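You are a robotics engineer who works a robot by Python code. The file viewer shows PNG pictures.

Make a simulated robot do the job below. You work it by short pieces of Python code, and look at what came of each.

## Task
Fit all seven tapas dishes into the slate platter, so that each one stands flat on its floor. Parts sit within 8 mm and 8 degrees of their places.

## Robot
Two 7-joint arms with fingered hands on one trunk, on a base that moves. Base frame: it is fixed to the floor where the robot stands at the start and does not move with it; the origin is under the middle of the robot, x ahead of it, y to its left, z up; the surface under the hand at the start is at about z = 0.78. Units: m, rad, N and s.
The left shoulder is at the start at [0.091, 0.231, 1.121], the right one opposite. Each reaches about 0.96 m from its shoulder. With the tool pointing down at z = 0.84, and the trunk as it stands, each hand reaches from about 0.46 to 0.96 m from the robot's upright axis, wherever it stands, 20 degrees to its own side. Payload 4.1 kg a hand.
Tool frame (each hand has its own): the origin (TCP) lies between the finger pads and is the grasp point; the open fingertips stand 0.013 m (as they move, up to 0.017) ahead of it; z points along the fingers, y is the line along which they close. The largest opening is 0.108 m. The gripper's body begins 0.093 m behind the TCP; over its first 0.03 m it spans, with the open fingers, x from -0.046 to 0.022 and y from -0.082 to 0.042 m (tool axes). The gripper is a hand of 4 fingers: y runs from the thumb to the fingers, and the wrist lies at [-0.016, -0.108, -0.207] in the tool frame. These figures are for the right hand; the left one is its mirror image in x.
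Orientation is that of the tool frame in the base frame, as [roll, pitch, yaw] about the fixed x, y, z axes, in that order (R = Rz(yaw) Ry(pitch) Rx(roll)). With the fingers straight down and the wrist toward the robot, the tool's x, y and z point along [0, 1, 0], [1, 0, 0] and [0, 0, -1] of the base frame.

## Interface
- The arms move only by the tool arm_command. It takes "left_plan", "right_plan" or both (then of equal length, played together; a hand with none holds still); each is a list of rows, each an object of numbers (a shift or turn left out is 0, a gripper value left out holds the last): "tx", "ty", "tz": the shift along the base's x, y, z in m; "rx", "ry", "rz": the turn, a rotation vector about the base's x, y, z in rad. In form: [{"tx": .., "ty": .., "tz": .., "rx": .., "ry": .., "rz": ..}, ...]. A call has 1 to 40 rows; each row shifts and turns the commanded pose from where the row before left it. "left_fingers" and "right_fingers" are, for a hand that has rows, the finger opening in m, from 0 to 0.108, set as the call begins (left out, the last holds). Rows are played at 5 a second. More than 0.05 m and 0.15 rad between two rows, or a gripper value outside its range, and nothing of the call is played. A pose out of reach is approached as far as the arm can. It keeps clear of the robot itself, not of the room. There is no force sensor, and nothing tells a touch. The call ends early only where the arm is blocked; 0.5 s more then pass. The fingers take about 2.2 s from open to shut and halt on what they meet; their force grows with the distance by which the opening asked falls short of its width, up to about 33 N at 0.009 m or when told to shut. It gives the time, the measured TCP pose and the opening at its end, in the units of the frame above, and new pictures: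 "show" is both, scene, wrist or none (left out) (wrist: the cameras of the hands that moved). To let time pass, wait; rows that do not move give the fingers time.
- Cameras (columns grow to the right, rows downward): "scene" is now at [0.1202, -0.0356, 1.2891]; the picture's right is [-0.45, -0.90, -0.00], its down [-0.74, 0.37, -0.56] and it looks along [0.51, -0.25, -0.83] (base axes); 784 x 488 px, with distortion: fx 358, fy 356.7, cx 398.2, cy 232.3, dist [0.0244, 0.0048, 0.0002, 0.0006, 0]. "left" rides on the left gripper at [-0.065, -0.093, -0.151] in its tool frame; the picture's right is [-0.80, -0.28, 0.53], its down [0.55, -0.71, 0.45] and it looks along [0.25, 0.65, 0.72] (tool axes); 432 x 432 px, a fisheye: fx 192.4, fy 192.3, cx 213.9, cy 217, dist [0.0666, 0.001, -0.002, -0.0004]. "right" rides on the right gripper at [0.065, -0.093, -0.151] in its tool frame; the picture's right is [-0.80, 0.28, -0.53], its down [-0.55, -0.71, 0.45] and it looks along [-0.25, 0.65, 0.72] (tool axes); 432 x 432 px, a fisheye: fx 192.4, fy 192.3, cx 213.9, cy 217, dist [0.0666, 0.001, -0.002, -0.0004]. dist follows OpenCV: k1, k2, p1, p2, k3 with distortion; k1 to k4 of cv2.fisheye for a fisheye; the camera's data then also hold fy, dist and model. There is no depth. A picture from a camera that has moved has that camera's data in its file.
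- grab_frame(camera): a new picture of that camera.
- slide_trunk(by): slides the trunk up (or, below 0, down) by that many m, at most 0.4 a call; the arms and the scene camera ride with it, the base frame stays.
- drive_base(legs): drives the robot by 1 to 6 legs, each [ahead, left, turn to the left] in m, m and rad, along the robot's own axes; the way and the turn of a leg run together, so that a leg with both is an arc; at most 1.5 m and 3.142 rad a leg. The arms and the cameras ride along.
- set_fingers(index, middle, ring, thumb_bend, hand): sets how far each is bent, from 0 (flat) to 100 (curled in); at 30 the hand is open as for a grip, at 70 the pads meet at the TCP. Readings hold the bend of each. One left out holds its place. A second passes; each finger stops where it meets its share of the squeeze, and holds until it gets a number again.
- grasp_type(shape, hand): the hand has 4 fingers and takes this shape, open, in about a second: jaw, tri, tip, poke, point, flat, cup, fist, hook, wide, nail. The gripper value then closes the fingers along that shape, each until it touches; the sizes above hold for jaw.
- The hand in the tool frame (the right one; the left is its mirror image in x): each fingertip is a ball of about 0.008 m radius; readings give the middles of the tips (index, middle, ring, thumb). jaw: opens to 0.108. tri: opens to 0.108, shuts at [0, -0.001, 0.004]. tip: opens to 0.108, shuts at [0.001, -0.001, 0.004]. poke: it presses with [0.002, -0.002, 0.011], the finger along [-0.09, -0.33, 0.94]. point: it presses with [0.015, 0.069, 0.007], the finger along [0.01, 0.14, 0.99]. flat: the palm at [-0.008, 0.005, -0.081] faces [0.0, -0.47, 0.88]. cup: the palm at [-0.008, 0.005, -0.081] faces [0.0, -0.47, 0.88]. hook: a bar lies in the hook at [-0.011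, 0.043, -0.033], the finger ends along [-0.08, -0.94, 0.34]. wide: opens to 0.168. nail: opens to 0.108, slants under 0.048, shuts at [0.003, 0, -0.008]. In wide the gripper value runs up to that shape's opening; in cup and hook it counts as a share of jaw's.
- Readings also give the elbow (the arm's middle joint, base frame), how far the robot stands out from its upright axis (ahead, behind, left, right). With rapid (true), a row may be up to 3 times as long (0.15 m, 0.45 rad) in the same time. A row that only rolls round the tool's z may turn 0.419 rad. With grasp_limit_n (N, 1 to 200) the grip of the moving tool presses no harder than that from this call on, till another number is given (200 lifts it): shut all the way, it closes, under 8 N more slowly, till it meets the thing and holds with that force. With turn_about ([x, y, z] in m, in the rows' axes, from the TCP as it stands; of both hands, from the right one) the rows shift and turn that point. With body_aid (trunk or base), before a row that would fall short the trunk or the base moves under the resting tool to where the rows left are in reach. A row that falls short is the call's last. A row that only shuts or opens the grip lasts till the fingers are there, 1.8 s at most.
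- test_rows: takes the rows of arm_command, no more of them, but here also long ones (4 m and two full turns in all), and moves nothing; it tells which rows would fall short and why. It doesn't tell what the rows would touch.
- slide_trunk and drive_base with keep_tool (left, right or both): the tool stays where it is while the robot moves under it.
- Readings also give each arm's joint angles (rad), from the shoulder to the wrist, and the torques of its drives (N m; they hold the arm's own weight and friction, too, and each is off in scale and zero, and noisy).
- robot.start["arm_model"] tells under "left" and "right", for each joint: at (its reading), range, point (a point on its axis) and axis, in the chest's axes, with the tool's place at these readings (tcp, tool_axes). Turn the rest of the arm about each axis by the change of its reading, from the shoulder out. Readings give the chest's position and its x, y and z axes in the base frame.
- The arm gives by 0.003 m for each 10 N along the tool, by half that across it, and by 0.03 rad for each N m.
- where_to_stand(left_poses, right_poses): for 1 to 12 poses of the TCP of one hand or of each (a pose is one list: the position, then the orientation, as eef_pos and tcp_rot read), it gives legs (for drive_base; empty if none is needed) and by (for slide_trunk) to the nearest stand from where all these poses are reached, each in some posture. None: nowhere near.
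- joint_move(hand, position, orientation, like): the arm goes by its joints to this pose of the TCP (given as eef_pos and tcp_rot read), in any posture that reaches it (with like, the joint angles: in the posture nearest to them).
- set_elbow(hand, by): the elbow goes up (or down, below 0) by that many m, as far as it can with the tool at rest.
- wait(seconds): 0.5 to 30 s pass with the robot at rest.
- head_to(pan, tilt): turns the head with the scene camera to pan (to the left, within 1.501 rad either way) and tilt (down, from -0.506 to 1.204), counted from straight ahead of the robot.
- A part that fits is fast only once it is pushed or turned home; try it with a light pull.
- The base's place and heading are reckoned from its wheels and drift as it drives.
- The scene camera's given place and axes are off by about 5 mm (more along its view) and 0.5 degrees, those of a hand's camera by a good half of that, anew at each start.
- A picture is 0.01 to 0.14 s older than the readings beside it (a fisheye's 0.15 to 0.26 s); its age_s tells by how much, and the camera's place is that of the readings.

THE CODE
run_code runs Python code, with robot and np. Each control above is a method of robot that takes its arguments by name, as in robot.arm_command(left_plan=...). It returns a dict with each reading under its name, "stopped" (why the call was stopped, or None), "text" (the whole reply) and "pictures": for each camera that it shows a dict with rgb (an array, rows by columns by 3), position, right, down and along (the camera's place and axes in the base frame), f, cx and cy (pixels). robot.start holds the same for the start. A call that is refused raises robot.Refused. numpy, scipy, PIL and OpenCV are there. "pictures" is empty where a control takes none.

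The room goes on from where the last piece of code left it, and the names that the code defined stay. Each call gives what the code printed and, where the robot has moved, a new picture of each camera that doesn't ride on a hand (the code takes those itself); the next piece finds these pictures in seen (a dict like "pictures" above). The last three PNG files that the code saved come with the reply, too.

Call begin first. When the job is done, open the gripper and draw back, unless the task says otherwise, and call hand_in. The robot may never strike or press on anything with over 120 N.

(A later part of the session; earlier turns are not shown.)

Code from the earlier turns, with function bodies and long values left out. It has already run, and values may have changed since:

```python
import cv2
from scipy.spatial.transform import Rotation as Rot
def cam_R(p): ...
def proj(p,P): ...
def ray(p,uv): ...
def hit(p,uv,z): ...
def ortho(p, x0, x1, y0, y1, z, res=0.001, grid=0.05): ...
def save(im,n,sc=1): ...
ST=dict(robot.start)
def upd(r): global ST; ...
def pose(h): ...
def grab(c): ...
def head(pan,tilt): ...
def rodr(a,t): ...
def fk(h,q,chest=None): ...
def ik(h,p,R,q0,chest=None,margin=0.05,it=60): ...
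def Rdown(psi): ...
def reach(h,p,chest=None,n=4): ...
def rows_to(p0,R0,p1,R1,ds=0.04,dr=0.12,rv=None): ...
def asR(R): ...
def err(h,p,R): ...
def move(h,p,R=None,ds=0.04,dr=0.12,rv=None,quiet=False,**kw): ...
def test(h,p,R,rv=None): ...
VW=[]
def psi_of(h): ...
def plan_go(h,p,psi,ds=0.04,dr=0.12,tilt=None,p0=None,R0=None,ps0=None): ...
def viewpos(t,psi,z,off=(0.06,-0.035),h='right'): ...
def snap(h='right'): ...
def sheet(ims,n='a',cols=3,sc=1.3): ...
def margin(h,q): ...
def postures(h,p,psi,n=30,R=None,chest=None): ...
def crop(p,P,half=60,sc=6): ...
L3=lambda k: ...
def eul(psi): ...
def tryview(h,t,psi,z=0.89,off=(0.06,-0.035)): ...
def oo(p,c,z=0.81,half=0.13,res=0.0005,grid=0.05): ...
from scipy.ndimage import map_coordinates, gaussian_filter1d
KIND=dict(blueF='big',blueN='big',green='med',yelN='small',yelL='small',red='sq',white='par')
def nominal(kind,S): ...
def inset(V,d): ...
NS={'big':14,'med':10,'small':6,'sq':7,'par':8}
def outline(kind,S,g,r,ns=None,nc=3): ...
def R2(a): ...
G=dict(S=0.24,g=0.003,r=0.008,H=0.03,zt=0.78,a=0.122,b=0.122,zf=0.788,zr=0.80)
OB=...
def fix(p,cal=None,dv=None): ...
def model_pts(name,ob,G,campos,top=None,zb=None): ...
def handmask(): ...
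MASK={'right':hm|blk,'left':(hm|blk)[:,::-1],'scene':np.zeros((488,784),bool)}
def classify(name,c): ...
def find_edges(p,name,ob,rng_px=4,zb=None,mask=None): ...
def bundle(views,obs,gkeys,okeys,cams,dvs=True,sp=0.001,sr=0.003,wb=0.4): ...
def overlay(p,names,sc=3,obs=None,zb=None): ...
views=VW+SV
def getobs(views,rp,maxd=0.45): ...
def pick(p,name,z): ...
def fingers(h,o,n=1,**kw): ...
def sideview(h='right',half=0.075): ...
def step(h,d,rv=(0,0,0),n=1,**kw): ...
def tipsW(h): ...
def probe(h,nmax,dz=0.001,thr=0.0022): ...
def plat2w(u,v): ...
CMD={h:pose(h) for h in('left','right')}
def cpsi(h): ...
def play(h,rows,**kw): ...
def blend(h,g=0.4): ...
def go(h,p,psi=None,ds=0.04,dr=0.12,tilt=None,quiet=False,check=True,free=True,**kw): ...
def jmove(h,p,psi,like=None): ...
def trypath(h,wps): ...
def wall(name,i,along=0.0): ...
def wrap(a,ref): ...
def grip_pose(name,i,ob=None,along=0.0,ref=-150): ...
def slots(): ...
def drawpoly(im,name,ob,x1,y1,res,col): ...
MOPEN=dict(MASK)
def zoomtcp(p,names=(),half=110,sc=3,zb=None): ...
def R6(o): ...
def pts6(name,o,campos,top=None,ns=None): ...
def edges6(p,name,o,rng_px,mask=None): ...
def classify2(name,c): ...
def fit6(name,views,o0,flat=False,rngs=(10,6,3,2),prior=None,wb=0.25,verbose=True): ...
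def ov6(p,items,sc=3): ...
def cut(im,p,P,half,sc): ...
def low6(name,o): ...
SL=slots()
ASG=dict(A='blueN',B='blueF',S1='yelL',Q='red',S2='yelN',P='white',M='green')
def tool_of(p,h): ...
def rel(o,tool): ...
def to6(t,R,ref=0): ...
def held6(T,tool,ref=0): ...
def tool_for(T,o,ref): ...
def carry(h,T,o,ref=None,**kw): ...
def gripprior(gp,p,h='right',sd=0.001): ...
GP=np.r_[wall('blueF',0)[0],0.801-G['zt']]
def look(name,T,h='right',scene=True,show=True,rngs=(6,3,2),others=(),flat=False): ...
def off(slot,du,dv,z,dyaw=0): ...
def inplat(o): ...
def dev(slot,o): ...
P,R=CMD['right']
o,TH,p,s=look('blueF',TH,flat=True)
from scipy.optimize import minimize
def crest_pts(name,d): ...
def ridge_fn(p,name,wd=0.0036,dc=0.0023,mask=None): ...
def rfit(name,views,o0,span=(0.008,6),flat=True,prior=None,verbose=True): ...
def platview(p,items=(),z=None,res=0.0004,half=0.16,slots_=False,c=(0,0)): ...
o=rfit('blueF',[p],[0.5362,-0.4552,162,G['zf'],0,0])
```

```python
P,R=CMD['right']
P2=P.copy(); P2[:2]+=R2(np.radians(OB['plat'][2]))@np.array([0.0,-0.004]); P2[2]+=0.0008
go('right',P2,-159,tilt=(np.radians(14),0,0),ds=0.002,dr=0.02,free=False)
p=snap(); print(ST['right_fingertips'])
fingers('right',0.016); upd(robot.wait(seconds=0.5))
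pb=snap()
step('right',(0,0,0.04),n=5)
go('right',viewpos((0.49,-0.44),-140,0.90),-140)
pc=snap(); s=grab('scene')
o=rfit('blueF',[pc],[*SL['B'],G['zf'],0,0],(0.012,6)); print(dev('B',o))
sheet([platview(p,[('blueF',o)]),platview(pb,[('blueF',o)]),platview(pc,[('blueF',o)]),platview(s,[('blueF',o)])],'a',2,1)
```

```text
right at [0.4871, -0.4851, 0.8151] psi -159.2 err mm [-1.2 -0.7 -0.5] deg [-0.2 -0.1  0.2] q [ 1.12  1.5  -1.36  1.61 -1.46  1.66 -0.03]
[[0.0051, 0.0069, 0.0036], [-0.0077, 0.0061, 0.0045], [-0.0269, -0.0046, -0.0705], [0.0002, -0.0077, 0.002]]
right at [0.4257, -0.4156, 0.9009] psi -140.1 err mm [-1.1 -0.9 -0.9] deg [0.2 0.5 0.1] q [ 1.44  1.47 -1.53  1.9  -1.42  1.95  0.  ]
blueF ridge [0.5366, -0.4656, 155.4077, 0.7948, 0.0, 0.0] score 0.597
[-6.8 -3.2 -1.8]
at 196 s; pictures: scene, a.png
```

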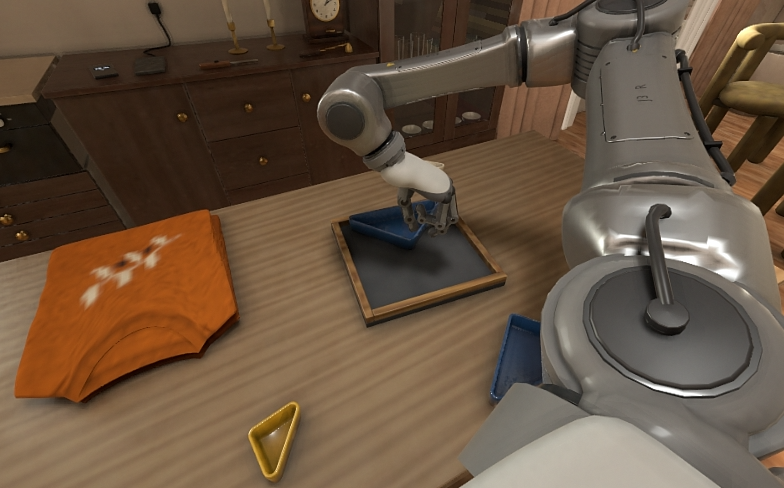

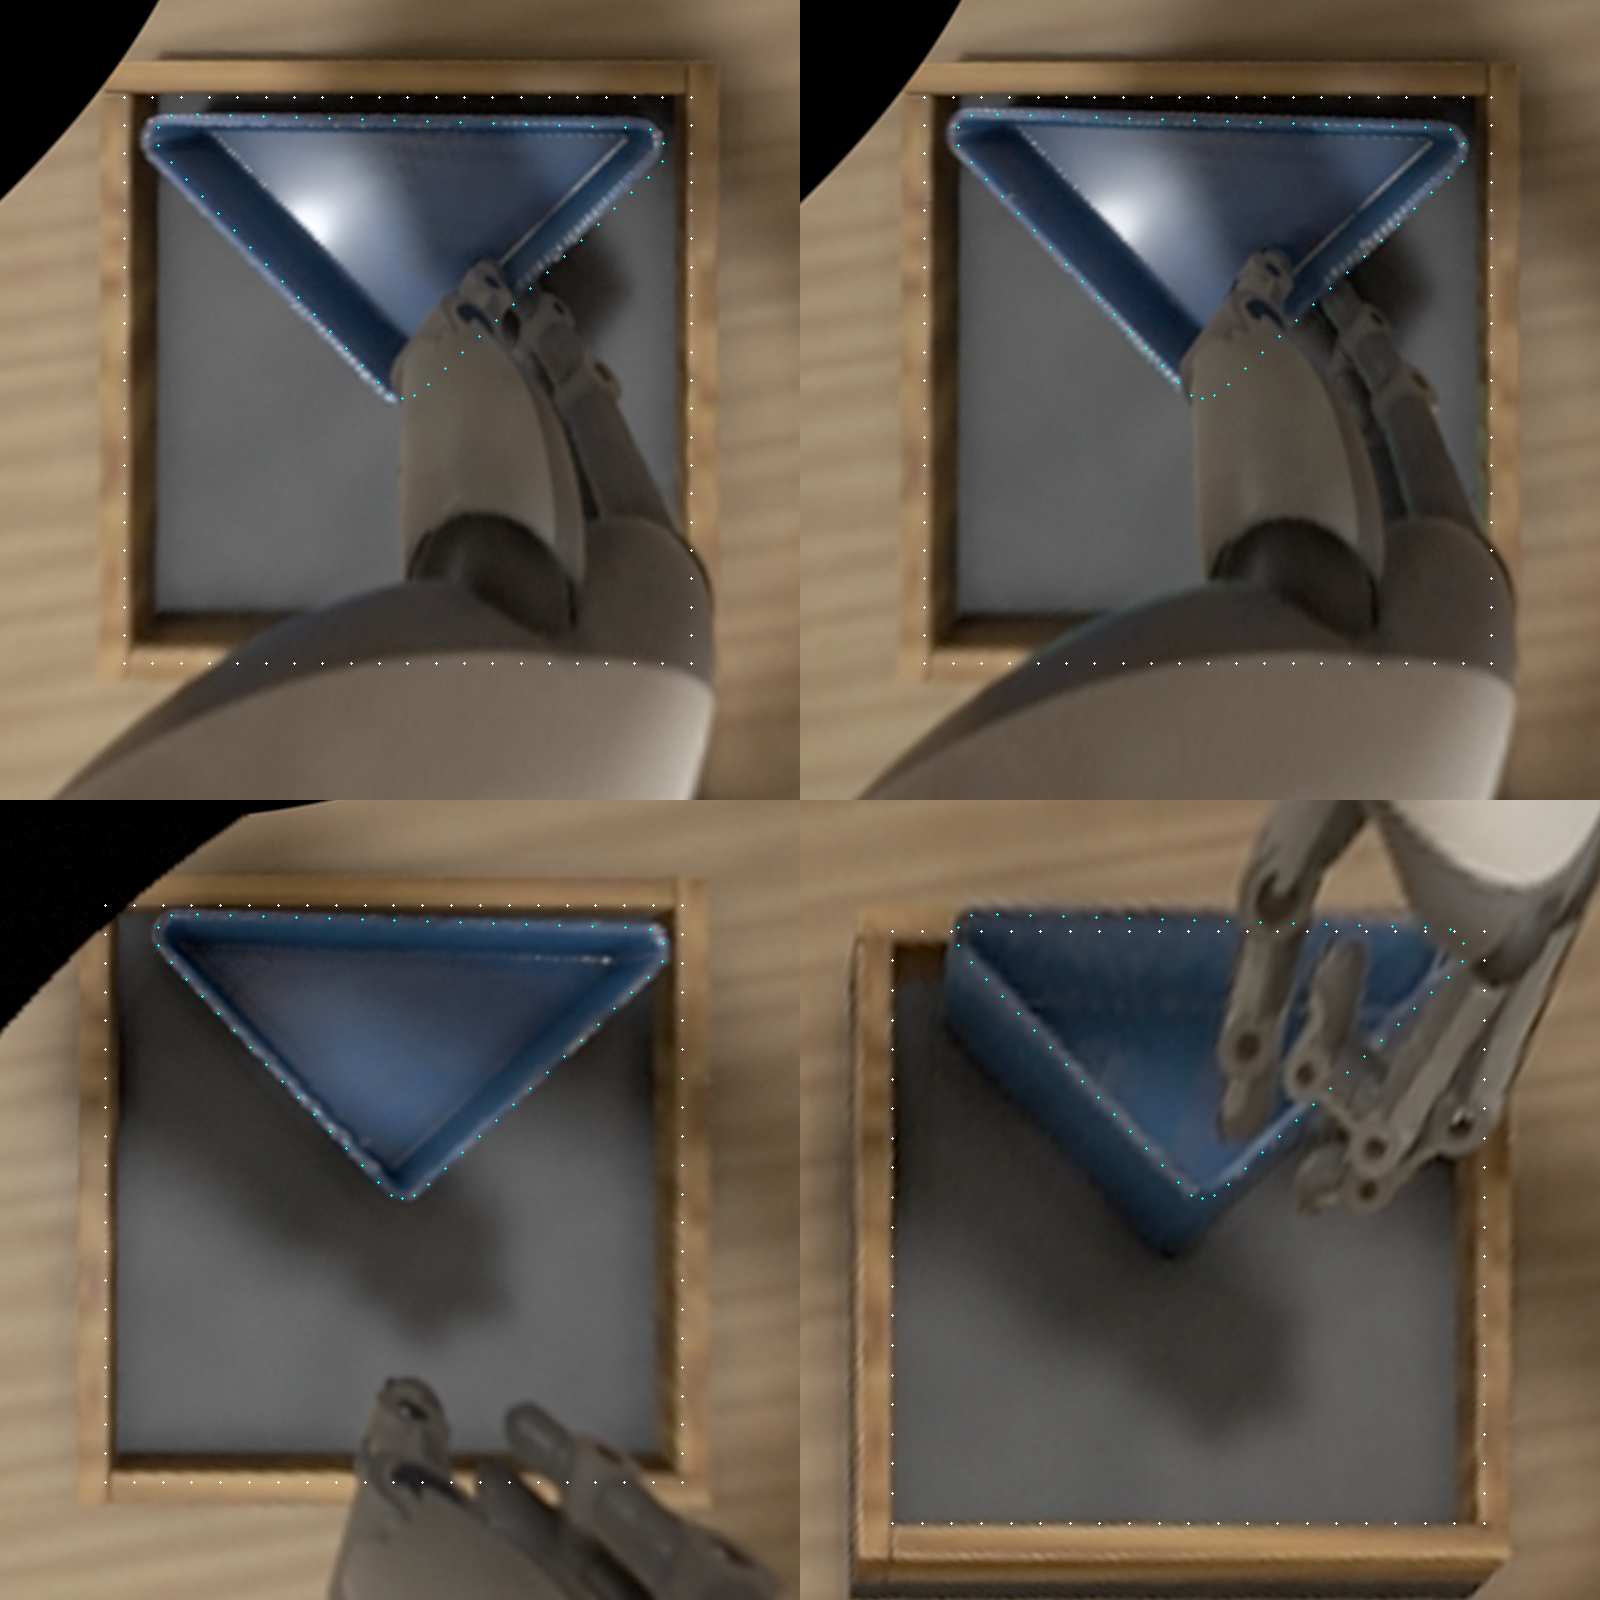

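```python
def side_profile(p,k,z,t0=0.10,t1=0.15,sr=(-0.1,0.1),maskd=None):
    q=fix(p); R=R2(np.radians(OB['plat'][2])+k*np.pi/2); ts=np.arange(t0,t1,0.0002); ss=np.arange(sr[0],sr[1],0.002)
    Tt,Ss=np.meshgrid(ts,ss,indexing='ij'); W=np.stack([Tt,Ss],-1)@R.T+OB['plat'][:2]
    uv=proj(q,np.concatenate([W,np.full(Tt.shape+(1,),z)],-1)).astype(np.float32)
    im=cv2.remap(p['rgb'].astype(np.float32),uv[...,0],uv[...,1],cv2.INTER_CUBIC)
    M=(MOPEN[p['cam']] if maskd is None else maskd); mk=cv2.remap(M.astype(np.uint8),uv[...,0],uv[...,1],cv2.INTER_NEAREST,borderMode=cv2.BORDER_CONSTANT,borderValue=1).max(0)==0
    c=R.T@(q['position'][:2]-OB['plat'][:2])
    if mk.sum()<10: return None
    return ts,im[:,mk].mean(1),c[0],q['position'][2]-z
rowsI=[]
for k in range(4):
    for i in [0,1,2,3,4,5,6,12,13,14,16,17,20]:
        r=side_profile(views[i],k,0.8105,0.095,0.155)
        if r is None: continue
        ts,pr,c,D=r; Lm=pr.mean(1); ch=np.log(pr[:,0]/pr[:,2])
        def pk(v,a,b):
            g=np.gradient(gaussian_filter1d(v,2)); m=(ts>a)&(ts<b); return ts[m][np.argmax(g[m])]*1e3
        print(k,i,'cam at %.3f D %.3f'%(c,D),'lum in %.1f'%pk(Lm,0.113,0.126),'chroma in %.1f'%pk(ch,0.10,0.126),'chroma out %.1f'%pk(-ch,0.126,0.14),'lum out %.1f'%pk(-Lm,0.126,0.14))
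        rowsI.append(np.repeat(pr[None],14,0))
    rowsI.append(np.zeros((6,len(ts),3)))
save(np.clip(np.vstack(rowsI)*1.4,0,255).astype(np.uint8),'a',2.0)
```

```text
0 0 cam at -0.062 D 0.291 lum in 118.8 chroma in 113.4 chroma out 133.4 lum out 129.0
0 1 cam at -0.056 D 0.278 lum in 118.4 chroma in 112.4 chroma out 132.0 lum out 127.8
0 2 cam at -0.021 D 0.277 lum in 119.0 chroma in 114.0 chroma out 132.6 lum out 128.6
0 3 cam at 0.041 D 0.278 lum in 120.6 chroma in 117.2 chroma out 133.4 lum out 130.2
0 4 cam at 0.071 D 0.277 lum in 121.8 chroma in 119.0 chroma out 137.4 lum out 135.4
0 5 cam at 0.038 D 0.279 lum in 119.8 chroma in 116.6 chroma out 132.4 lum out 129.0
0 12 cam at -0.300 D 0.240 lum in 115.0 chroma in 100.0 chroma out 131.0 lum out 126.0
0 14 cam at 0.285 D 0.225 lum in 124.6 chroma in 123.0 chroma out 130.4 lum out 138.0
0 16 cam at -0.470 D 0.491 lum in 116.8 chroma in 102.2 chroma out 130.6 lum out 126.0
0 17 cam at -0.479 D 0.487 lum in 116.4 chroma in 101.4 chroma out 130.4 lum out 126.0
0 20 cam at -0.468 D 0.499 lum in 117.0 chroma in 102.6 chroma out 130.8 lum out 126.0
1 0 cam at 0.017 D 0.291 lum in 119.8 chroma in 116.6 chroma out 133.2 lum out 130.6
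1 1 cam at 0.012 D 0.278 lum in 119.4 chroma in 115.8 chroma out 132.8 lum out 129.4
1 2 cam at 0.066 D 0.277 lum in 120.6 chroma in 118.0 chroma out 133.8 lum out 132.0
1 3 cam at 0.064 D 0.278 lum in 120.4 chroma in 117.8 chroma out 133.8 lum out 131.6
1 4 cam at 0.007 D 0.277 lum in 118.8 chroma in 114.6 chroma out 131.6 lum out 129.0
1 5 cam at -0.048 D 0.279 lum in 118.8 chroma in 113.6 chroma out 132.0 lum out 126.0
1 6 cam at 0.046 D 0.239 lum in 119.6 chroma in 116.2 chroma out 132.6 lum out 130.4
1 16 cam at 0.220 D 0.491 lum in 122.2 chroma in 120.0 chroma out 138.8 lum out 135.6
1 17 cam at 0.201 D 0.487 lum in 121.8 chroma in 119.8 chroma out 138.0 lum out 135.4
1 20 cam at 0.211 D 0.499 lum in 122.4 chroma in 120.2 chroma out 138.6 lum out 135.8
2 0 cam at 0.062 D 0.291 lum in 121.2 chroma in 118.4 chroma out 134.8 lum out 132.8
2 1 cam at 0.056 D 0.278 lum in 121.0 chroma in 118.4 chroma out 134.6 lum out 132.8
2 2 cam at 0.021 D 0.277 lum in 119.4 chroma in 116.2 chroma out 133.0 lum out 130.4
2 3 cam at -0.041 D 0.278 lum in 119.0 chroma in 114.8 chroma out 134.2 lum out 131.8
2 4 cam at -0.071 D 0.277 lum in 117.4 chroma in 112.6 chroma out 131.6 lum out 127.8
2 5 cam at -0.038 D 0.279 lum in 119.2 chroma in 115.0 chroma out 132.8 lum out 130.0
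2 6 cam at -0.055 D 0.239 lum in 118.4 chroma in 113.8 chroma out 133.0 lum out 130.6
2 12 cam at 0.300 D 0.240 lum in 123.6 chroma in 122.0 chroma out 139.8 lum out 136.8
2 16 cam at 0.470 D 0.491 lum in 123.0 chroma in 120.8 chroma out 139.8 lum out 136.4
2 17 cam at 0.479 D 0.487 lum in 122.8 chroma in 120.8 chroma out 139.8 lum out 136.8
2 20 cam at 0.468 D 0.499 lum in 122.8 chroma in 120.8 chroma out 139.6 lum out 136.2
3 0 cam at -0.017 D 0.291 lum in 120.8 chroma in 115.8 chroma out 134.8 lum out 133.0
3 1 cam at -0.012 D 0.278 lum in 119.8 chroma in 114.8 chroma out 133.8 lum out 131.8
3 2 cam at -0.066 D 0.277 lum in 118.4 chroma in 113.6 chroma out 131.0 lum out 126.0
3 3 cam at -0.064 D 0.278 lum in 119.8 chroma in 111.2 chroma out 131.4 lum out 133.8
3 4 cam at -0.007 D 0.277 lum in 120.2 chroma in 113.0 chroma out 136.4 lum out 133.8
3 6 cam at -0.046 D 0.239 lum in 119.8 chroma in 110.2 chroma out 131.6 lum out 134.2
3 12 cam at 0.149 D 0.240 lum in 122.0 chroma in 120.2 chroma out 138.6 lum out 135.6
3 14 cam at 0.058 D 0.225 lum in 120.0 chroma in 117.0 chroma out 134.4 lum out 132.4
3 16 cam at -0.220 D 0.491 lum in 118.2 chroma in 110.0 chroma out 133.0 lum out 130.4
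3 17 cam at -0.201 D 0.487 lum in 118.6 chroma in 115.0 chroma out 133.2 lum out 130.8
3 20 cam at -0.211 D 0.499 lum in 118.2 chroma in 114.6 chroma out 132.8 lum out 130.4
at 196 s; pictures: a.png
```

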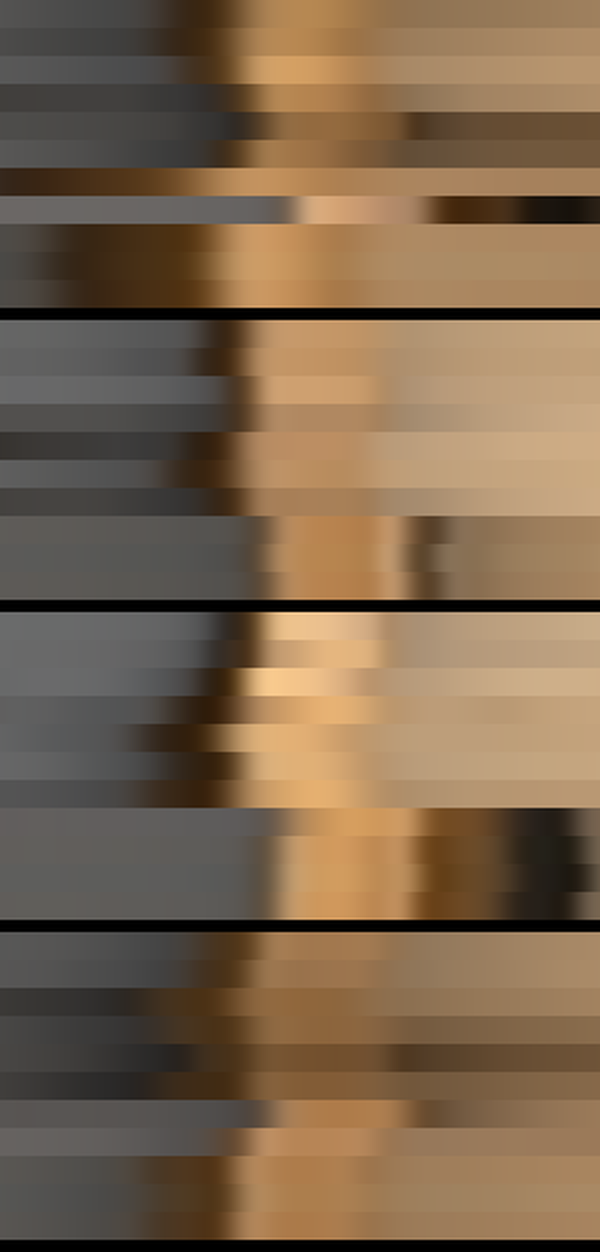

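```python
G['zr']=0.8068; AOUT=0.1353
def pfit(p,verbose=True,items=()):
    # platter pose as seen in this picture (rim edges)
    q=fix(p); im=cv2.GaussianBlur(p['rgb'].astype(np.float32),(0,0),0.7); L=np.log(im.mean(2)+12); C=np.log((im[...,0]+5)/(im[...,2]+5)); M=MASK[p['cam']]
    f=np.linspace(-0.95,0.95,40); e=np.ones(40); U=np.vstack([np.c_[e,f],np.c_[-f,e],np.c_[-e,-f],np.c_[f,-e]]); N=np.repeat([[1,0],[0,1],[-1,0],[0,-1]],40,0)
    o0=np.array(OB['plat'],float); H,W=L.shape
    def samp(I,P,o):
        uv=proj(q,np.c_[P@R2(np.radians(o[2])).T+o[:2],np.full(len(P),G['zr'])])
        ok=(uv[:,0]>1)&(uv[:,0]<W-2)&(uv[:,1]>1)&(uv[:,1]<H-2); ok[ok]&=~M[uv[ok,1].astype(int),uv[ok,0].astype(int)]
        return map_coordinates(I,[uv[:,1].clip(0,H-1),uv[:,0].clip(0,W-1)],order=1),ok
    c=R2(-np.radians(o0[2]))@(q['position'][:2]-o0[:2]); inside=(N@c)<0.11
    wood,okw=samp(C,U*0.128,o0); okw&=(wood>0.5)&(wood<1.25)
    w2,ok2=samp(C,U*0.1235,o0); oki=okw&(w2>0.45); oko=okw&inside
    def F(x):
        o=o0+x*[1e-3,1e-3,0.5]
        a,k1=samp(L,U*0.1212+N*0.0013,o); b,k2=samp(L,U*0.1212-N*0.0013,o)
        c_,k3=samp(C,U*AOUT-N*0.0013,o); d,k4=samp(C,U*AOUT+N*0.0013,o)
        return -(np.tanh((a-b)/0.6)*(k1&k2&oki)).sum()-0.5*(np.tanh((c_-d)/0.25)*(k3&k4&oko)).sum()+0.02*(x**2).sum()
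    g=sorted((F(np.array([i,j,0.])),i,j) for i in range(-5,6) for j in range(-5,6)); x0=np.array([g[0][1],g[0][2],0.])
    r=minimize(F,x0,method='Nelder-Mead',options=dict(initial_simplex=x0+np.vstack([np.zeros(3),np.eye(3)*.6]),xatol=0.02,fatol=1e-4))
    o=o0+r.x*[1e-3,1e-3,0.5]
    if verbose: print('  platter seen off by (u,v mm, deg)',np.round(R2(-np.radians(o0[2]))@r.x[:2],1),round(r.x[2]*.5,2),'n',oki.reshape(4,40).sum(1),'score %.0f'%-r.fun)
    return o
def register(p):
    # move this picture's camera so that the platter is where the model has it
    p['dv']=np.zeros(6); o=pfit(p); q=fix(p); da=np.radians(OB['plat'][2]-o[2])
    c=R2(da)@(q['position'][:2]-o[:2])+OB['plat'][:2]
    p['dv']=np.r_[c-q['position'][:2],0,0,0,da]; return p
for pp in (p,pb,pc,s): pfit(pp)
register(pc); o=rfit('blueF',[pc],o,(0.002,1.5)); print(dev('B',o)); POS={'blueF':o}
upd(robot.grasp_type(shape='poke',hand='right')); print(ST['right_fingertips'],ST['right_bend'],ST['right_opening'])
p=snap(); s=grab('scene'); save(np.hstack([ov6(p,[],2),cut(ov6(s,[],6),s,ST['right_eef_pos'],72,6)]),'a')
```

```text
platter seen off by (u,v mm, deg) [1.6 0.5] -0.13 n [40 40  3 30] score 101
  platter seen off by (u,v mm, deg) [1.1 0.1] -0.12 n [40 40  3 30] score 99
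  platter seen off by (u,v mm, deg) [ 0.8 -0.7] -0.42 n [35 35 14 39] score 104
  platter seen off by (u,v mm, deg) [ 1.4 -0.2] -0.34 n [ 4 40 40 27] score 56
  platter seen off by (u,v mm, deg) [ 0.8 -0.7] -0.42 n [35 35 14 39] score 104
blueF ridge [0.5363, -0.4642, 155.8355, 0.7948, 0.0, 0.0] score 0.597
[-7.6 -2.  -1.3]
[[0.0019, 0.0054, 0.0053], [-0.0102, -0.0038, -0.0506], [-0.0267, -0.0083, -0.0526], [0.0072, -0.0009, -0.0434]] [69.0, 92.0, 91.0, 100.0] 0.0
at 199 s; pictures: scene, a.png
```

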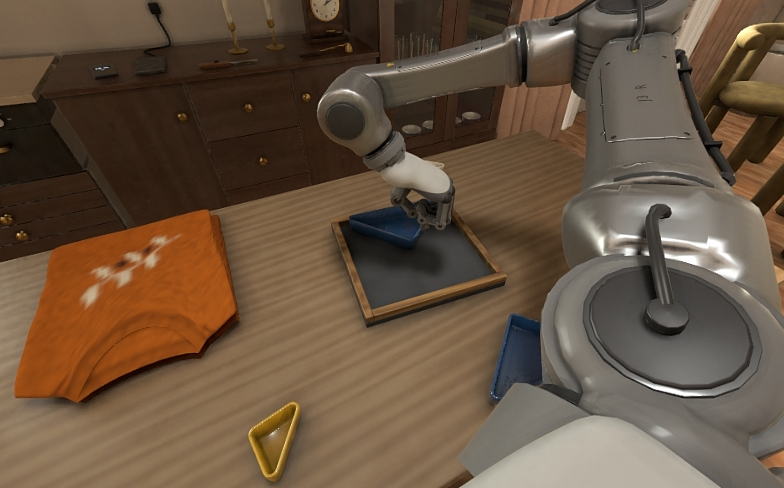

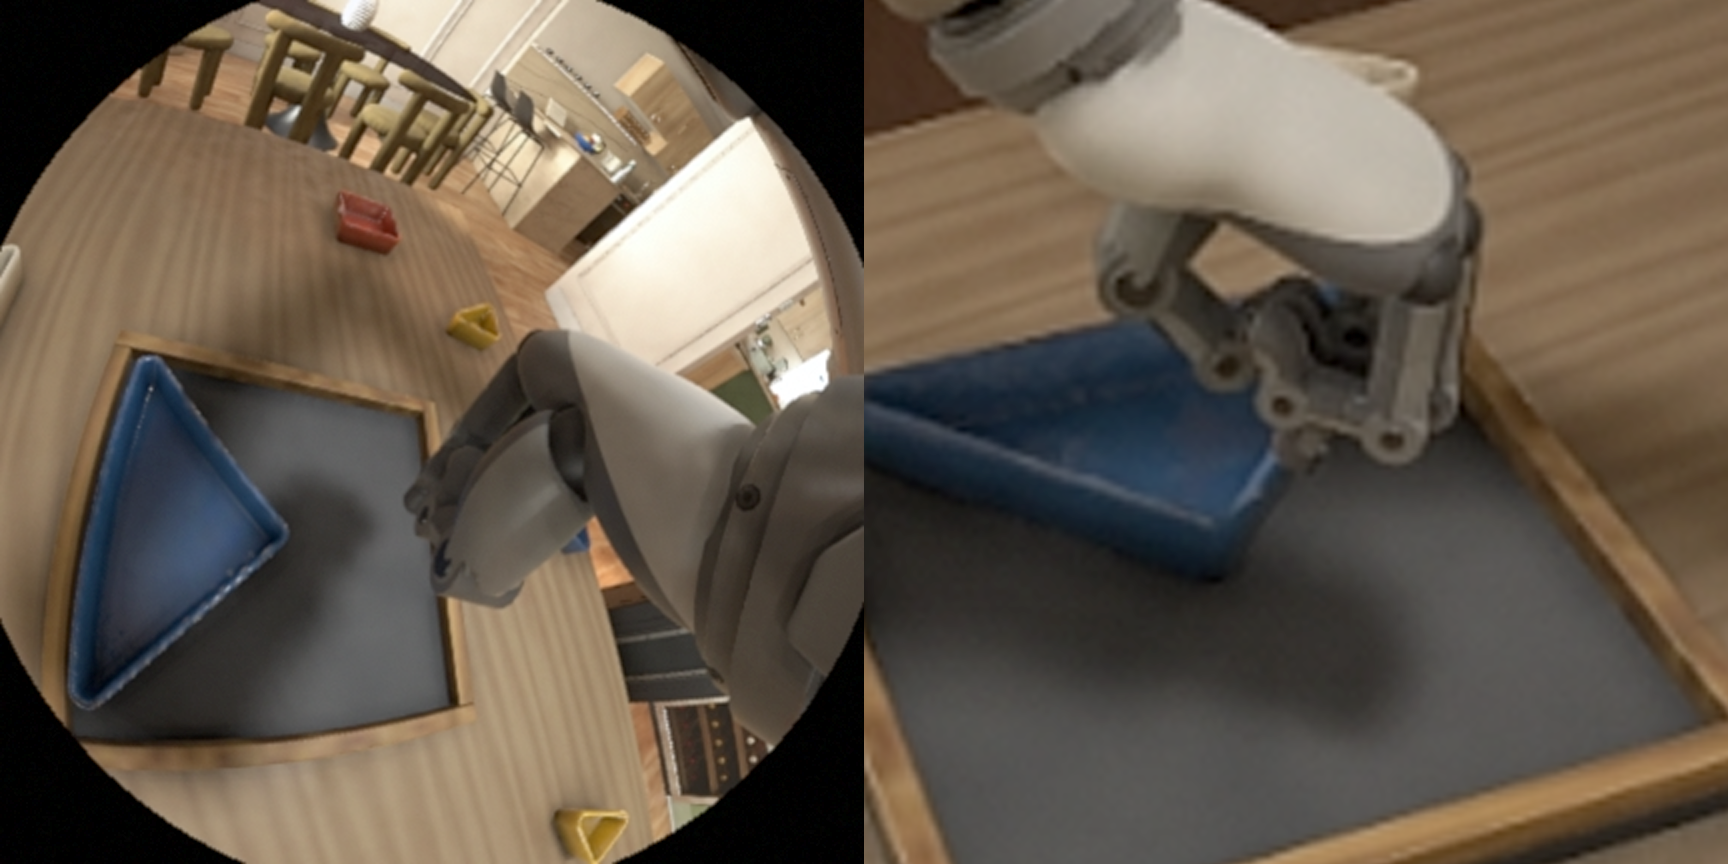

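```python
def tipgo(uv,z,psi,tl=-15,h='right',**kw):
    R=Rdown(np.radians(psi))@Rot.from_rotvec([np.radians(tl),0,0]).as_matrix()
    tip=np.array([0.0019*(1 if h=='right' else -1),0.0054,0.0053]); P=np.r_[plat2w(*uv),z]-R@tip
    return go(h,P,psi,tilt=(np.radians(tl),0,0),quiet=True,**kw)
def tipuv(h='right'): return np.round(inplat(tipsW(h)[0])*1e3,1),round(tipsW(h)[0][2],4)
ZP=G['zf']+G['H']-0.009
def push(a,b,psi,tl=-15,zp=None,ds=0.002,up=True):
    zp=ZP if zp is None else zp
    tipgo(a,zp+0.035,psi,tl); tipgo(a,zp,psi,tl,ds=0.008); print('start',tipuv())
    tipgo(b,zp,psi,tl,ds=ds,free=False); print('end',tipuv(),'asked',np.round(np.array(b)*1e3,1),ST['right_fingertips'][0])
    p=snap()
    if up:
        d=np.array(a)-np.array(b); d*=min(1,0.005/np.linalg.norm(d))
        tipgo(np.array(b)+d,zp,psi,tl,ds=0.003,free=False); tipgo(np.array(b)+d,zp+0.04,psi,tl,ds=0.01)
    return p
def survey(names,c=(0,0),psi=-140,z=0.90,span=(0.006,4.5),show=True):
    go('right',viewpos(plat2w(*c),psi,z,off=(0.065,-0.06)),psi,quiet=True)
    p=register(snap()); slot={v:k for k,v in ASG.items()}
    for n in names:
        POS[n]=rfit(n,[p],POS.get(n,[*SL[slot[n]],G['zf'],0,0]),span); print('   ',slot[n],n,'dev u,v,yaw',dev(slot[n],POS[n]))
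    if show:
        s=grab('scene'); save(np.hstack([platview(p,POS.items()),platview(s,POS.items())]),'b')
    return p
pp=push((0.088,-0.006),(0.1105,0.001),-170)
POS['blueF']=off('B',0.002,0,G['zf'])
survey(['blueF'],(0.03,0),-140)
save(platview(pp,POS.items()),'a')
```

```text
start (array([92.1, -3.7]), np.float64(0.8157))
end (array([111.8,   1.5]), np.float64(0.8136)) asked [110.5   1. ] [0.0021, 0.003, 0.0048]
  platter seen off by (u,v mm, deg) [ 1.1 -0.5] -0.06 n [ 1 31 17 38] score 76
blueF ridge [0.544, -0.467, 157.1681, 0.7948, 0.0, 0.0] score 0.504
    B blueF dev u,v,yaw [ 0.6 -1.6  0. ]
at 210 s; pictures: scene, b.png, a.png
```

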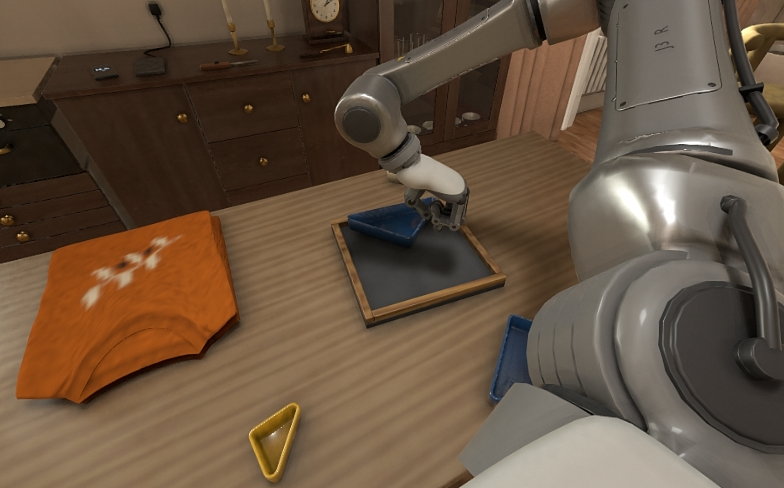

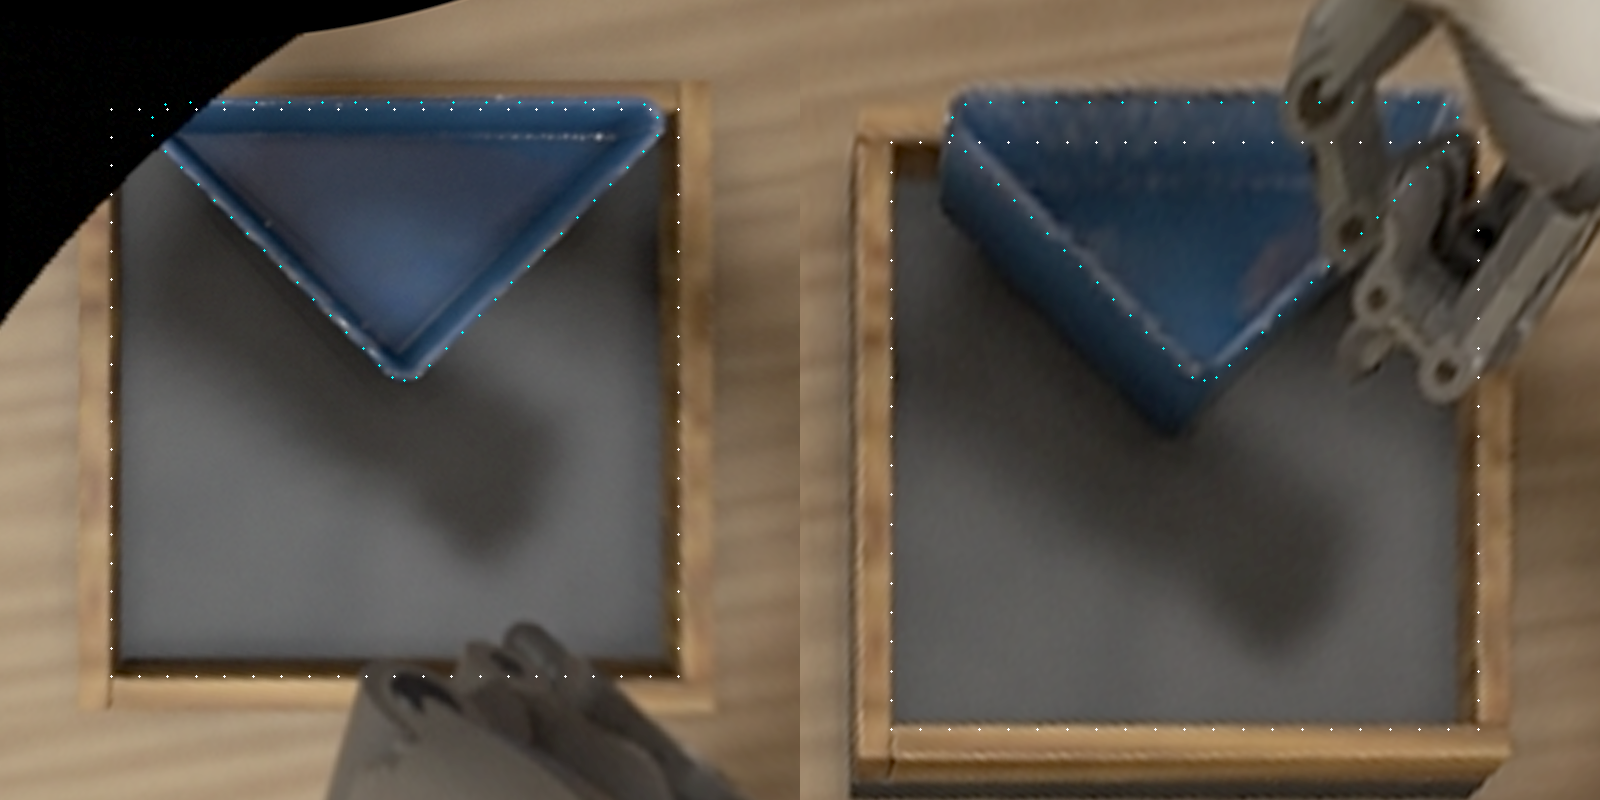

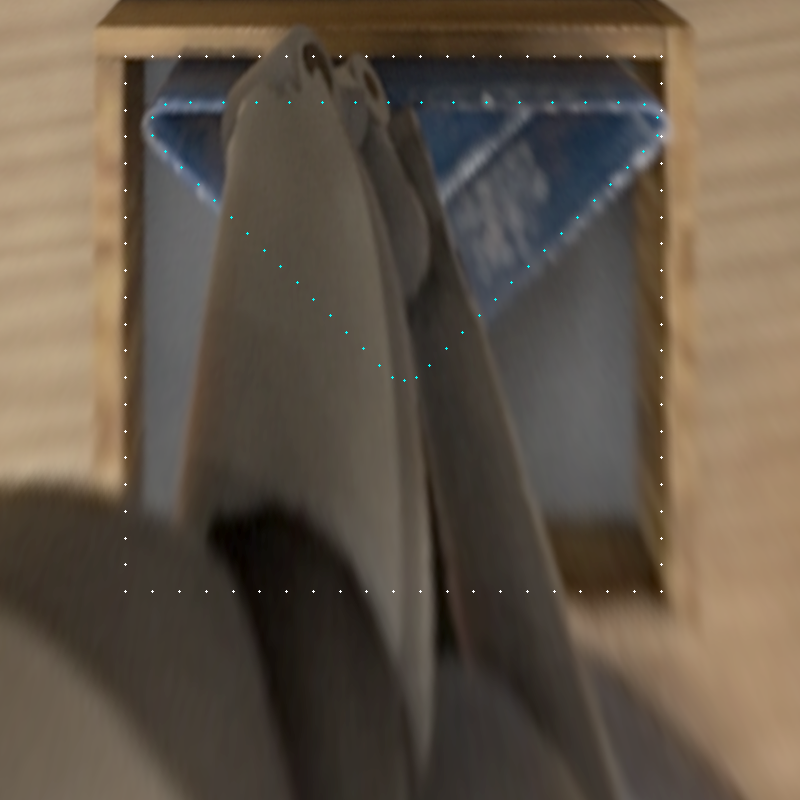

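```python
def Rt(psi,al): return Rdown(np.radians(psi))@Rot.from_rotvec([np.radians(al),0,0]).as_matrix()
def best(h,P,psi,al,dz=0,dx=0,dy=0,n=12,k=2):
    ch=(np.array(ST['chest position'])+[dx,dy,dz],np.array(ST['chest axes']).T)
    out=postures(h,P,psi,n,Rt(psi,al),ch)
    return [(round(m_,2),np.round(q,2).tolist(),np.round(el,2).tolist()) for m_,q,el in out[:k]]
xy,ps=grip_pose('blueN',2); xy2,ps2=grip_pose('blueN',2,SL['A']); print(xy,ps,xy2,ps2)
for dz in (0,0.15,0.25,0.33):
    print(dz,'pick',best('right',[*xy,0.8],ps,19,dz)); print('   lift',best('right',[*xy,0.87],ps,19,dz)); print('   place',best('right',[*xy2,0.815],ps2,19,dz))
pose6=lambda P,psi,al:[*map(float,P),*Rot.from_matrix(Rt(psi,al)).as_euler('xyz').tolist()]
print(robot.where_to_stand(right_poses=[pose6([*xy,0.8],ps,19),pose6([*xy,0.88],ps,19),pose6([*xy2,0.815],ps2,19)])['text'])
```

```text
[ 0.1929097  -0.45864208] -67.15794618980628 [ 0.45298568 -0.37945939] -157.8341564184082
0 pick []
   lift []
   place [(np.float64(0.58), [1.61, 1.45, -1.99, 1.91, -1.34, 1.32, 0.24], [0.27, -0.55, 1.21]), (np.float64(0.46), [1.16, 1.47, -1.38, 1.9, -1.46, 1.55, 0.28], [0.26, -0.58, 1.15])]
0.15 pick [(np.float64(0.19), [-0.58, 1.69, -0.34, 2.32, -2.51, 1.0, -0.95], [0.04, -0.62, 1.28]), (np.float64(0.09), [0.62, -0.31, 1.69, 2.38, -0.44, -1.72, -0.55], [0.27, -0.13, 0.93])]
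   lift [(np.float64(0.11), [-1.04, 1.33, 0.46, 2.4, -2.29, 1.26, -1.43], [-0.09, -0.59, 1.24]), (np.float64(0.1), [-0.92, 1.07, 0.51, 2.41, -2.31, 1.45, -1.66], [-0.14, -0.55, 1.16])]
   place [(np.float64(0.38), [1.45, 1.2, -2.18, 1.73, -1.39, 0.96, 0.26], [0.34, -0.52, 1.3]), (np.float64(0.37), [0.7, 1.27, -1.16, 2.14, 1.34, -1.51, -2.51], [0.25, -0.57, 1.17])]
0.25 pick [(np.float64(0.32), [-0.54, -0.01, 0.34, 2.2, -0.01, -1.48, 0.73], [-0.1, -0.23, 1.0]), (np.float64(0.3), [-0.72, 0.48, -0.03, 2.21, 0.11, -1.37, 1.32], [-0.17, -0.39, 1.08])]
   lift [(np.float64(0.11), [-0.08, 1.7, -1.37, 2.4, -0.0, -0.98, 2.73], [0.07, -0.62, 1.36]), (np.float64(0.11), [-0.23, 1.68, -1.19, 2.4, 0.03, -1.0, 2.68], [0.05, -0.62, 1.36])]
   place [(np.float64(0.8), [0.84, 1.13, -1.5, 1.54, -1.72, 1.21, 0.24], [0.3, -0.54, 1.25]), (np.float64(0.49), [0.49, 1.04, -0.91, 1.54, -1.98, 1.52, 0.15], [0.24, -0.54, 1.17])]
0.33 pick [(np.float64(0.34), [-0.5, -0.07, 0.36, 1.95, -0.06, -1.25, 0.7], [-0.09, -0.21, 1.07]), (np.float64(0.16), [-0.35, -0.24, 0.62, 1.95, -0.11, -1.26, 0.43], [-0.03, -0.16, 1.06])]
   lift [(np.float64(0.32), [-0.72, 0.9, -0.33, 2.19, 0.14, -1.21, 1.8], [-0.13, -0.51, 1.24]), (np.float64(0.09), [2.78, 2.41, 2.47, 1.98, -2.74, 0.93, -1.06], [0.02, -0.59, 1.36])]
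   place [(np.float64(0.43), [1.09, 0.91, -2.14, 1.31, -1.37, 0.77, 0.16], [0.37, -0.47, 1.34]), (np.float64(0.41), [0.27, 0.77, -0.55, 1.36, -2.32, 1.6, -0.07], [0.2, -0.49, 1.16])]
legs: []
by: 0.1
at 210 s; pictures: scene
```

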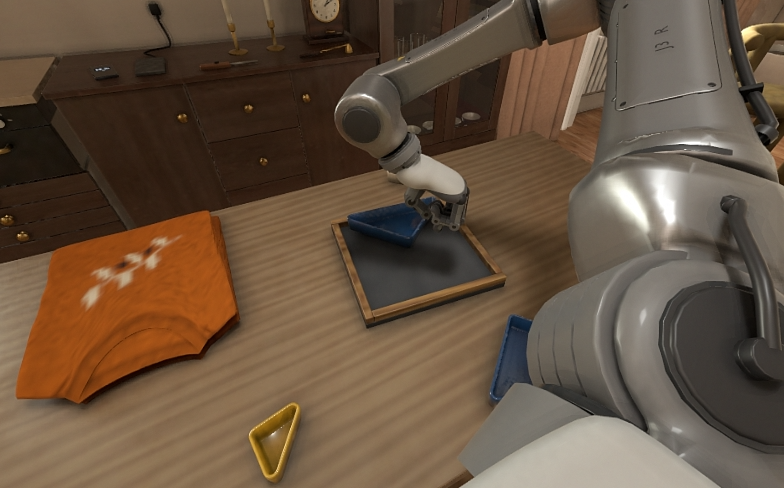

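```python
jobs=[('blueN',2,'A',19),('green',1,'M',6),('yelL',2,'S1',3),('red',0,'Q',8),('yelN',1,'S2',2)]
for dx,dy in [(-0.15,0),(-0.17,0.05)]:
    print('=====',dx,dy)
    for n,w,sl,al in jobs:
        if n=='red': xy,ps=grip_pose(n,3); xy2,ps2=grip_pose(n,3,SL[sl])
        else: xy,ps=grip_pose(n,w); xy2,ps2=grip_pose(n,w,SL[sl])
        print(n,'pick',np.round(xy,3),round(ps),best('right',[*xy,0.8],ps,al,0,dx,dy,n=10,k=2))
        print('    place',np.round(xy2,3),round(ps2),best('right',[*xy2,0.815],ps2,al,0,dx,dy,n=10,k=2))
```

```text
===== -0.15 0
blueN pick [ 0.193 -0.459] -67 [(np.float64(0.27), [1.83, 1.93, -2.3, 2.23, -1.96, 1.12, -1.26], [-0.05, -0.6, 1.22]), (np.float64(0.19), [1.02, -0.19, 1.41, 2.27, -1.0, -1.81, -0.48], [0.24, -0.14, 0.89])]
    place [ 0.453 -0.379] -158 [(np.float64(0.48), [1.66, 1.14, -2.09, 1.37, -1.11, 1.34, -0.05], [0.22, -0.48, 1.21]), (np.float64(0.2), [1.59, -0.21, 1.92, 1.35, -1.76, -1.57, 1.9], [0.29, -0.08, 1.06])]
green pick [0.4   0.199] 3 [(np.float64(0.53), [1.83, 0.13, -1.74, 1.33, -1.83, 1.11, -1.48], [0.3, -0.11, 1.18]), (np.float64(0.44), [2.08, 0.04, -2.07, 1.31, -1.5, 0.8, -1.45], [0.26, -0.06, 1.24])]
    place [ 0.387 -0.468] 22 [(np.float64(0.44), [0.55, 1.67, -0.86, 2.07, 1.36, -0.69, 0.31], [0.0, -0.61, 1.14]), (np.float64(0.44), [1.66, 0.16, 2.08, 1.69, -1.08, -1.57, -1.96], [0.32, -0.2, 1.13])]
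yelL pick [ 0.363 -0.067] -6 [(np.float64(0.45), [1.86, 0.68, -1.95, 2.06, -2.13, 1.1, -1.06], [0.29, -0.31, 1.25]), (np.float64(0.41), [2.03, 0.56, -2.16, 2.05, -2.11, 0.92, -0.9], [0.28, -0.25, 1.29])]
    place [ 0.41  -0.362] -68 [(np.float64(0.45), [1.79, 1.17, -2.12, 1.85, -1.87, 1.27, -0.88], [0.21, -0.48, 1.24]), (np.float64(0.31), [1.88, 1.12, -2.26, 1.84, -1.82, 1.18, -0.85], [0.21, -0.46, 1.26])]
red pick [ 0.235 -0.822] -104 [(np.float64(0.76), [0.99, 1.8, -1.66, 1.15, -1.57, 1.0, -1.63], [-0.02, -0.61, 1.18]), (np.float64(0.57), [-0.18, 1.5, -0.04, 1.52, 1.01, -1.44, 1.79], [-0.08, -0.62, 1.06])]
    place [ 0.429 -0.446] -68 [(np.float64(0.44), [1.74, 1.33, -2.12, 1.68, -1.8, 1.12, -1.2], [0.16, -0.52, 1.23]), (np.float64(0.23), [0.68, 1.21, -0.53, 1.72, -2.28, 1.78, -1.53], [0.11, -0.57, 1.02])]
yelN pick [ 0.154 -0.625] -75 [(np.float64(0.38), [1.21, 0.17, 1.8, 2.14, -0.85, -1.36, -0.76], [0.3, -0.26, 0.97]), (np.float64(0.24), [1.88, 2.26, -2.32, 2.11, -2.27, 1.18, -1.43], [-0.17, -0.59, 1.17])]
    place [ 0.448 -0.486] -113 [(np.float64(0.5), [1.6, 1.18, -1.99, 1.33, -1.6, 1.51, -0.76], [0.21, -0.5, 1.19]), (np.float64(0.42), [1.68, 1.15, -2.15, 1.32, -1.52, 1.43, -0.76], [0.21, -0.48, 1.21])]
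===== -0.17 0.05
blueN pick [ 0.193 -0.459] -67 [(np.float64(0.43), [0.69, 1.96, -1.17, 2.09, -1.81, 1.02, -1.44], [-0.08, -0.55, 1.22]), (np.float64(0.26), [1.83, 1.97, -2.3, 2.08, -1.89, 1.06, -1.46], [-0.09, -0.55, 1.21])]
    place [ 0.453 -0.379] -158 [(np.float64(0.48), [1.62, 1.15, -2.09, 1.22, -1.1, 1.37, -0.2], [0.2, -0.44, 1.2]), (np.float64(0.3), [1.57, -0.1, 1.86, 1.63, 1.38, 1.55, -1.63], [0.29, -0.07, 1.07])]
green pick [0.4   0.199] 3 [(np.float64(0.65), [1.81, 0.25, -1.77, 1.42, -1.86, 1.07, -1.5], [0.29, -0.11, 1.19]), (np.float64(0.33), [1.21, 0.19, -0.97, 1.49, -2.52, 1.67, -1.91], [0.28, -0.15, 0.98])]
    place [ 0.387 -0.468] 22 [(np.float64(0.6), [0.79, 1.69, -1.12, 1.91, 1.58, -0.64, 0.07], [-0.01, -0.56, 1.15]), (np.float64(0.56), [1.41, 1.67, -2.0, 1.56, -0.79, 0.48, 2.4], [0.02, -0.54, 1.19])]
yelL pick [ 0.363 -0.067] -6 [(np.float64(0.45), [1.84, 0.81, -2.0, 2.07, -2.17, 1.03, -1.16], [0.26, -0.31, 1.25]), (np.float64(0.15), [1.95, 0.77, -2.42, 2.34, 0.55, -0.96, 2.5], [0.25, -0.29, 1.27])]
    place [ 0.41  -0.362] -68 [(np.float64(0.45), [1.22, 1.32, -1.34, 1.78, -2.09, 1.55, -1.18], [0.13, -0.5, 1.13]), (np.float64(0.44), [1.77, 1.24, -2.13, 1.75, -1.88, 1.21, -1.02], [0.17, -0.45, 1.24])]
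red pick [ 0.235 -0.822] -104 [(np.float64(0.76), [0.27, 1.57, -0.46, 0.84, -1.91, 1.24, -1.87], [-0.03, -0.57, 1.09]), (np.float64(0.69), [0.12, 1.53, -0.38, 1.25, 1.1, -1.32, 1.66], [-0.05, -0.57, 1.07])]
    place [ 0.429 -0.446] -68 [(np.float64(0.44), [1.7, 1.36, -2.12, 1.54, -1.75, 1.06, -1.36], [0.13, -0.48, 1.23]), (np.float64(0.12), [1.21, -0.18, 1.54, 1.94, 2.08, 1.37, 2.89], [0.25, -0.08, 0.95])]
yelN pick [ 0.154 -0.625] -75 [(np.float64(0.41), [-0.74, 1.34, 0.64, 1.91, -2.28, 1.4, -1.78], [-0.22, -0.55, 1.06]), (np.float64(0.32), [1.73, 0.63, 2.25, 1.93, -1.0, -0.76, -1.23], [0.27, -0.31, 1.2])]
    place [ 0.448 -0.486] -113 [(np.float64(0.5), [1.53, 1.19, -1.91, 1.16, -1.64, 1.5, -0.91], [0.18, -0.45, 1.18]), (np.float64(0.42), [1.64, 1.15, -2.15, 1.16, -1.51, 1.4, -0.91], [0.19, -0.44, 1.2])]
at 210 s; pictures: none, as the robot has not moved
```

```python
go('right',[0.45,-0.45,0.96],-120)
r=upd(robot.drive_base(legs=[[-0.15,0,0]])); print(r['text'])
CMD={h:pose(h) for h in('left','right')}
go('right',viewpos(plat2w(0,0),-120,0.91,off=(0.065,-0.04)),-120)
p=snap(); o=pfit(p); save(platview(p,POS.items()),'a')
s=head(-0.6,0.65); pfit(s)
```

```text
right at [0.4504, -0.4521, 0.9601] psi -120.4 err mm [-0.4  2.1 -0.1] deg [-0.1 -0.1  0.4] q [ 2.04  1.5  -2.13  1.88 -1.48  1.82 -0.47]
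clock: 213.1
left_eef_pos: [0.4047, 0.3508, 1.0511]
left_tcp_rot: [3.141, 0.004, 1.572]
left_opening: 0.1078
left_shape: jaw
left_bend: [30.0, 30.0, 30.0, 30.0]
left_fingertips: [[-0.0084, 0.061, 0.0043], [0.0098, 0.0615, 0.0032], [0.0277, 0.0615, 0.0], [0.0079, -0.0601, 0.0023]]
left_joint angles: [1.543, 1.688, -1.223, 1.948, -1.597, 1.175, -2.456]
left_joint torques: [12.17, 2.94, 9.93, 0.03, 0.67, -0.8, -0.18]
left_elbow: [0.0433, 0.5831, 1.2315]
right_eef_pos: [0.3033, -0.4526, 0.9603]
right_tcp_rot: [3.139, 0.004, -0.523]
right_opening: 0.0
right_shape: poke
right_bend: [71.0, 93.0, 95.0, 100.0]
right_fingertips: [[0.0024, 0.0007, 0.0033], [-0.0101, -0.0042, -0.051], [-0.0272, -0.0076, -0.06], [0.0054, -0.0028, -0.0447]]
right_joint angles: [2.042, 1.497, -2.135, 1.883, -1.485, 1.815, -0.471]
right_joint torques: [12.28, -2.3, 8.25, -2.49, 0.79, 0.79, 0.07]
right_elbow: [0.0954, -0.5428, 1.2834]
trunk travel left (down, up): [-0.601, 0.339]
robot x, y, heading: [-0.1487, -0.0001, 0.001]
stands out: [0.633, 0.289, 0.665, 0.628]
chest position: [-0.1435, -0.0005, 1.0941]
chest axes: [[1.0, 0.0003, -0.0038], [-0.0003, 1.0, -0.0001], [0.0038, 0.0001, 1.0]]
head pan, tilt: [-0.75, 0.721]
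right at [0.3927, -0.4338, 0.9122] psi -120.1 err mm [ 0.9 -2.4 -2.2] deg [ 0.1 -0.1  0.1] q [ 1.87  1.26 -2.09  1.6  -1.46  1.7  -0.52]
  platter seen off by (u,v mm, deg) [2.2 0.4] -0.29 n [ 0 19 23 34] score 64
  platter seen off by (u,v mm, deg) [2.3 0.3] -0.15 n [ 3 40 40 29] score 48
at 216 s; pictures: scene, a.png
```

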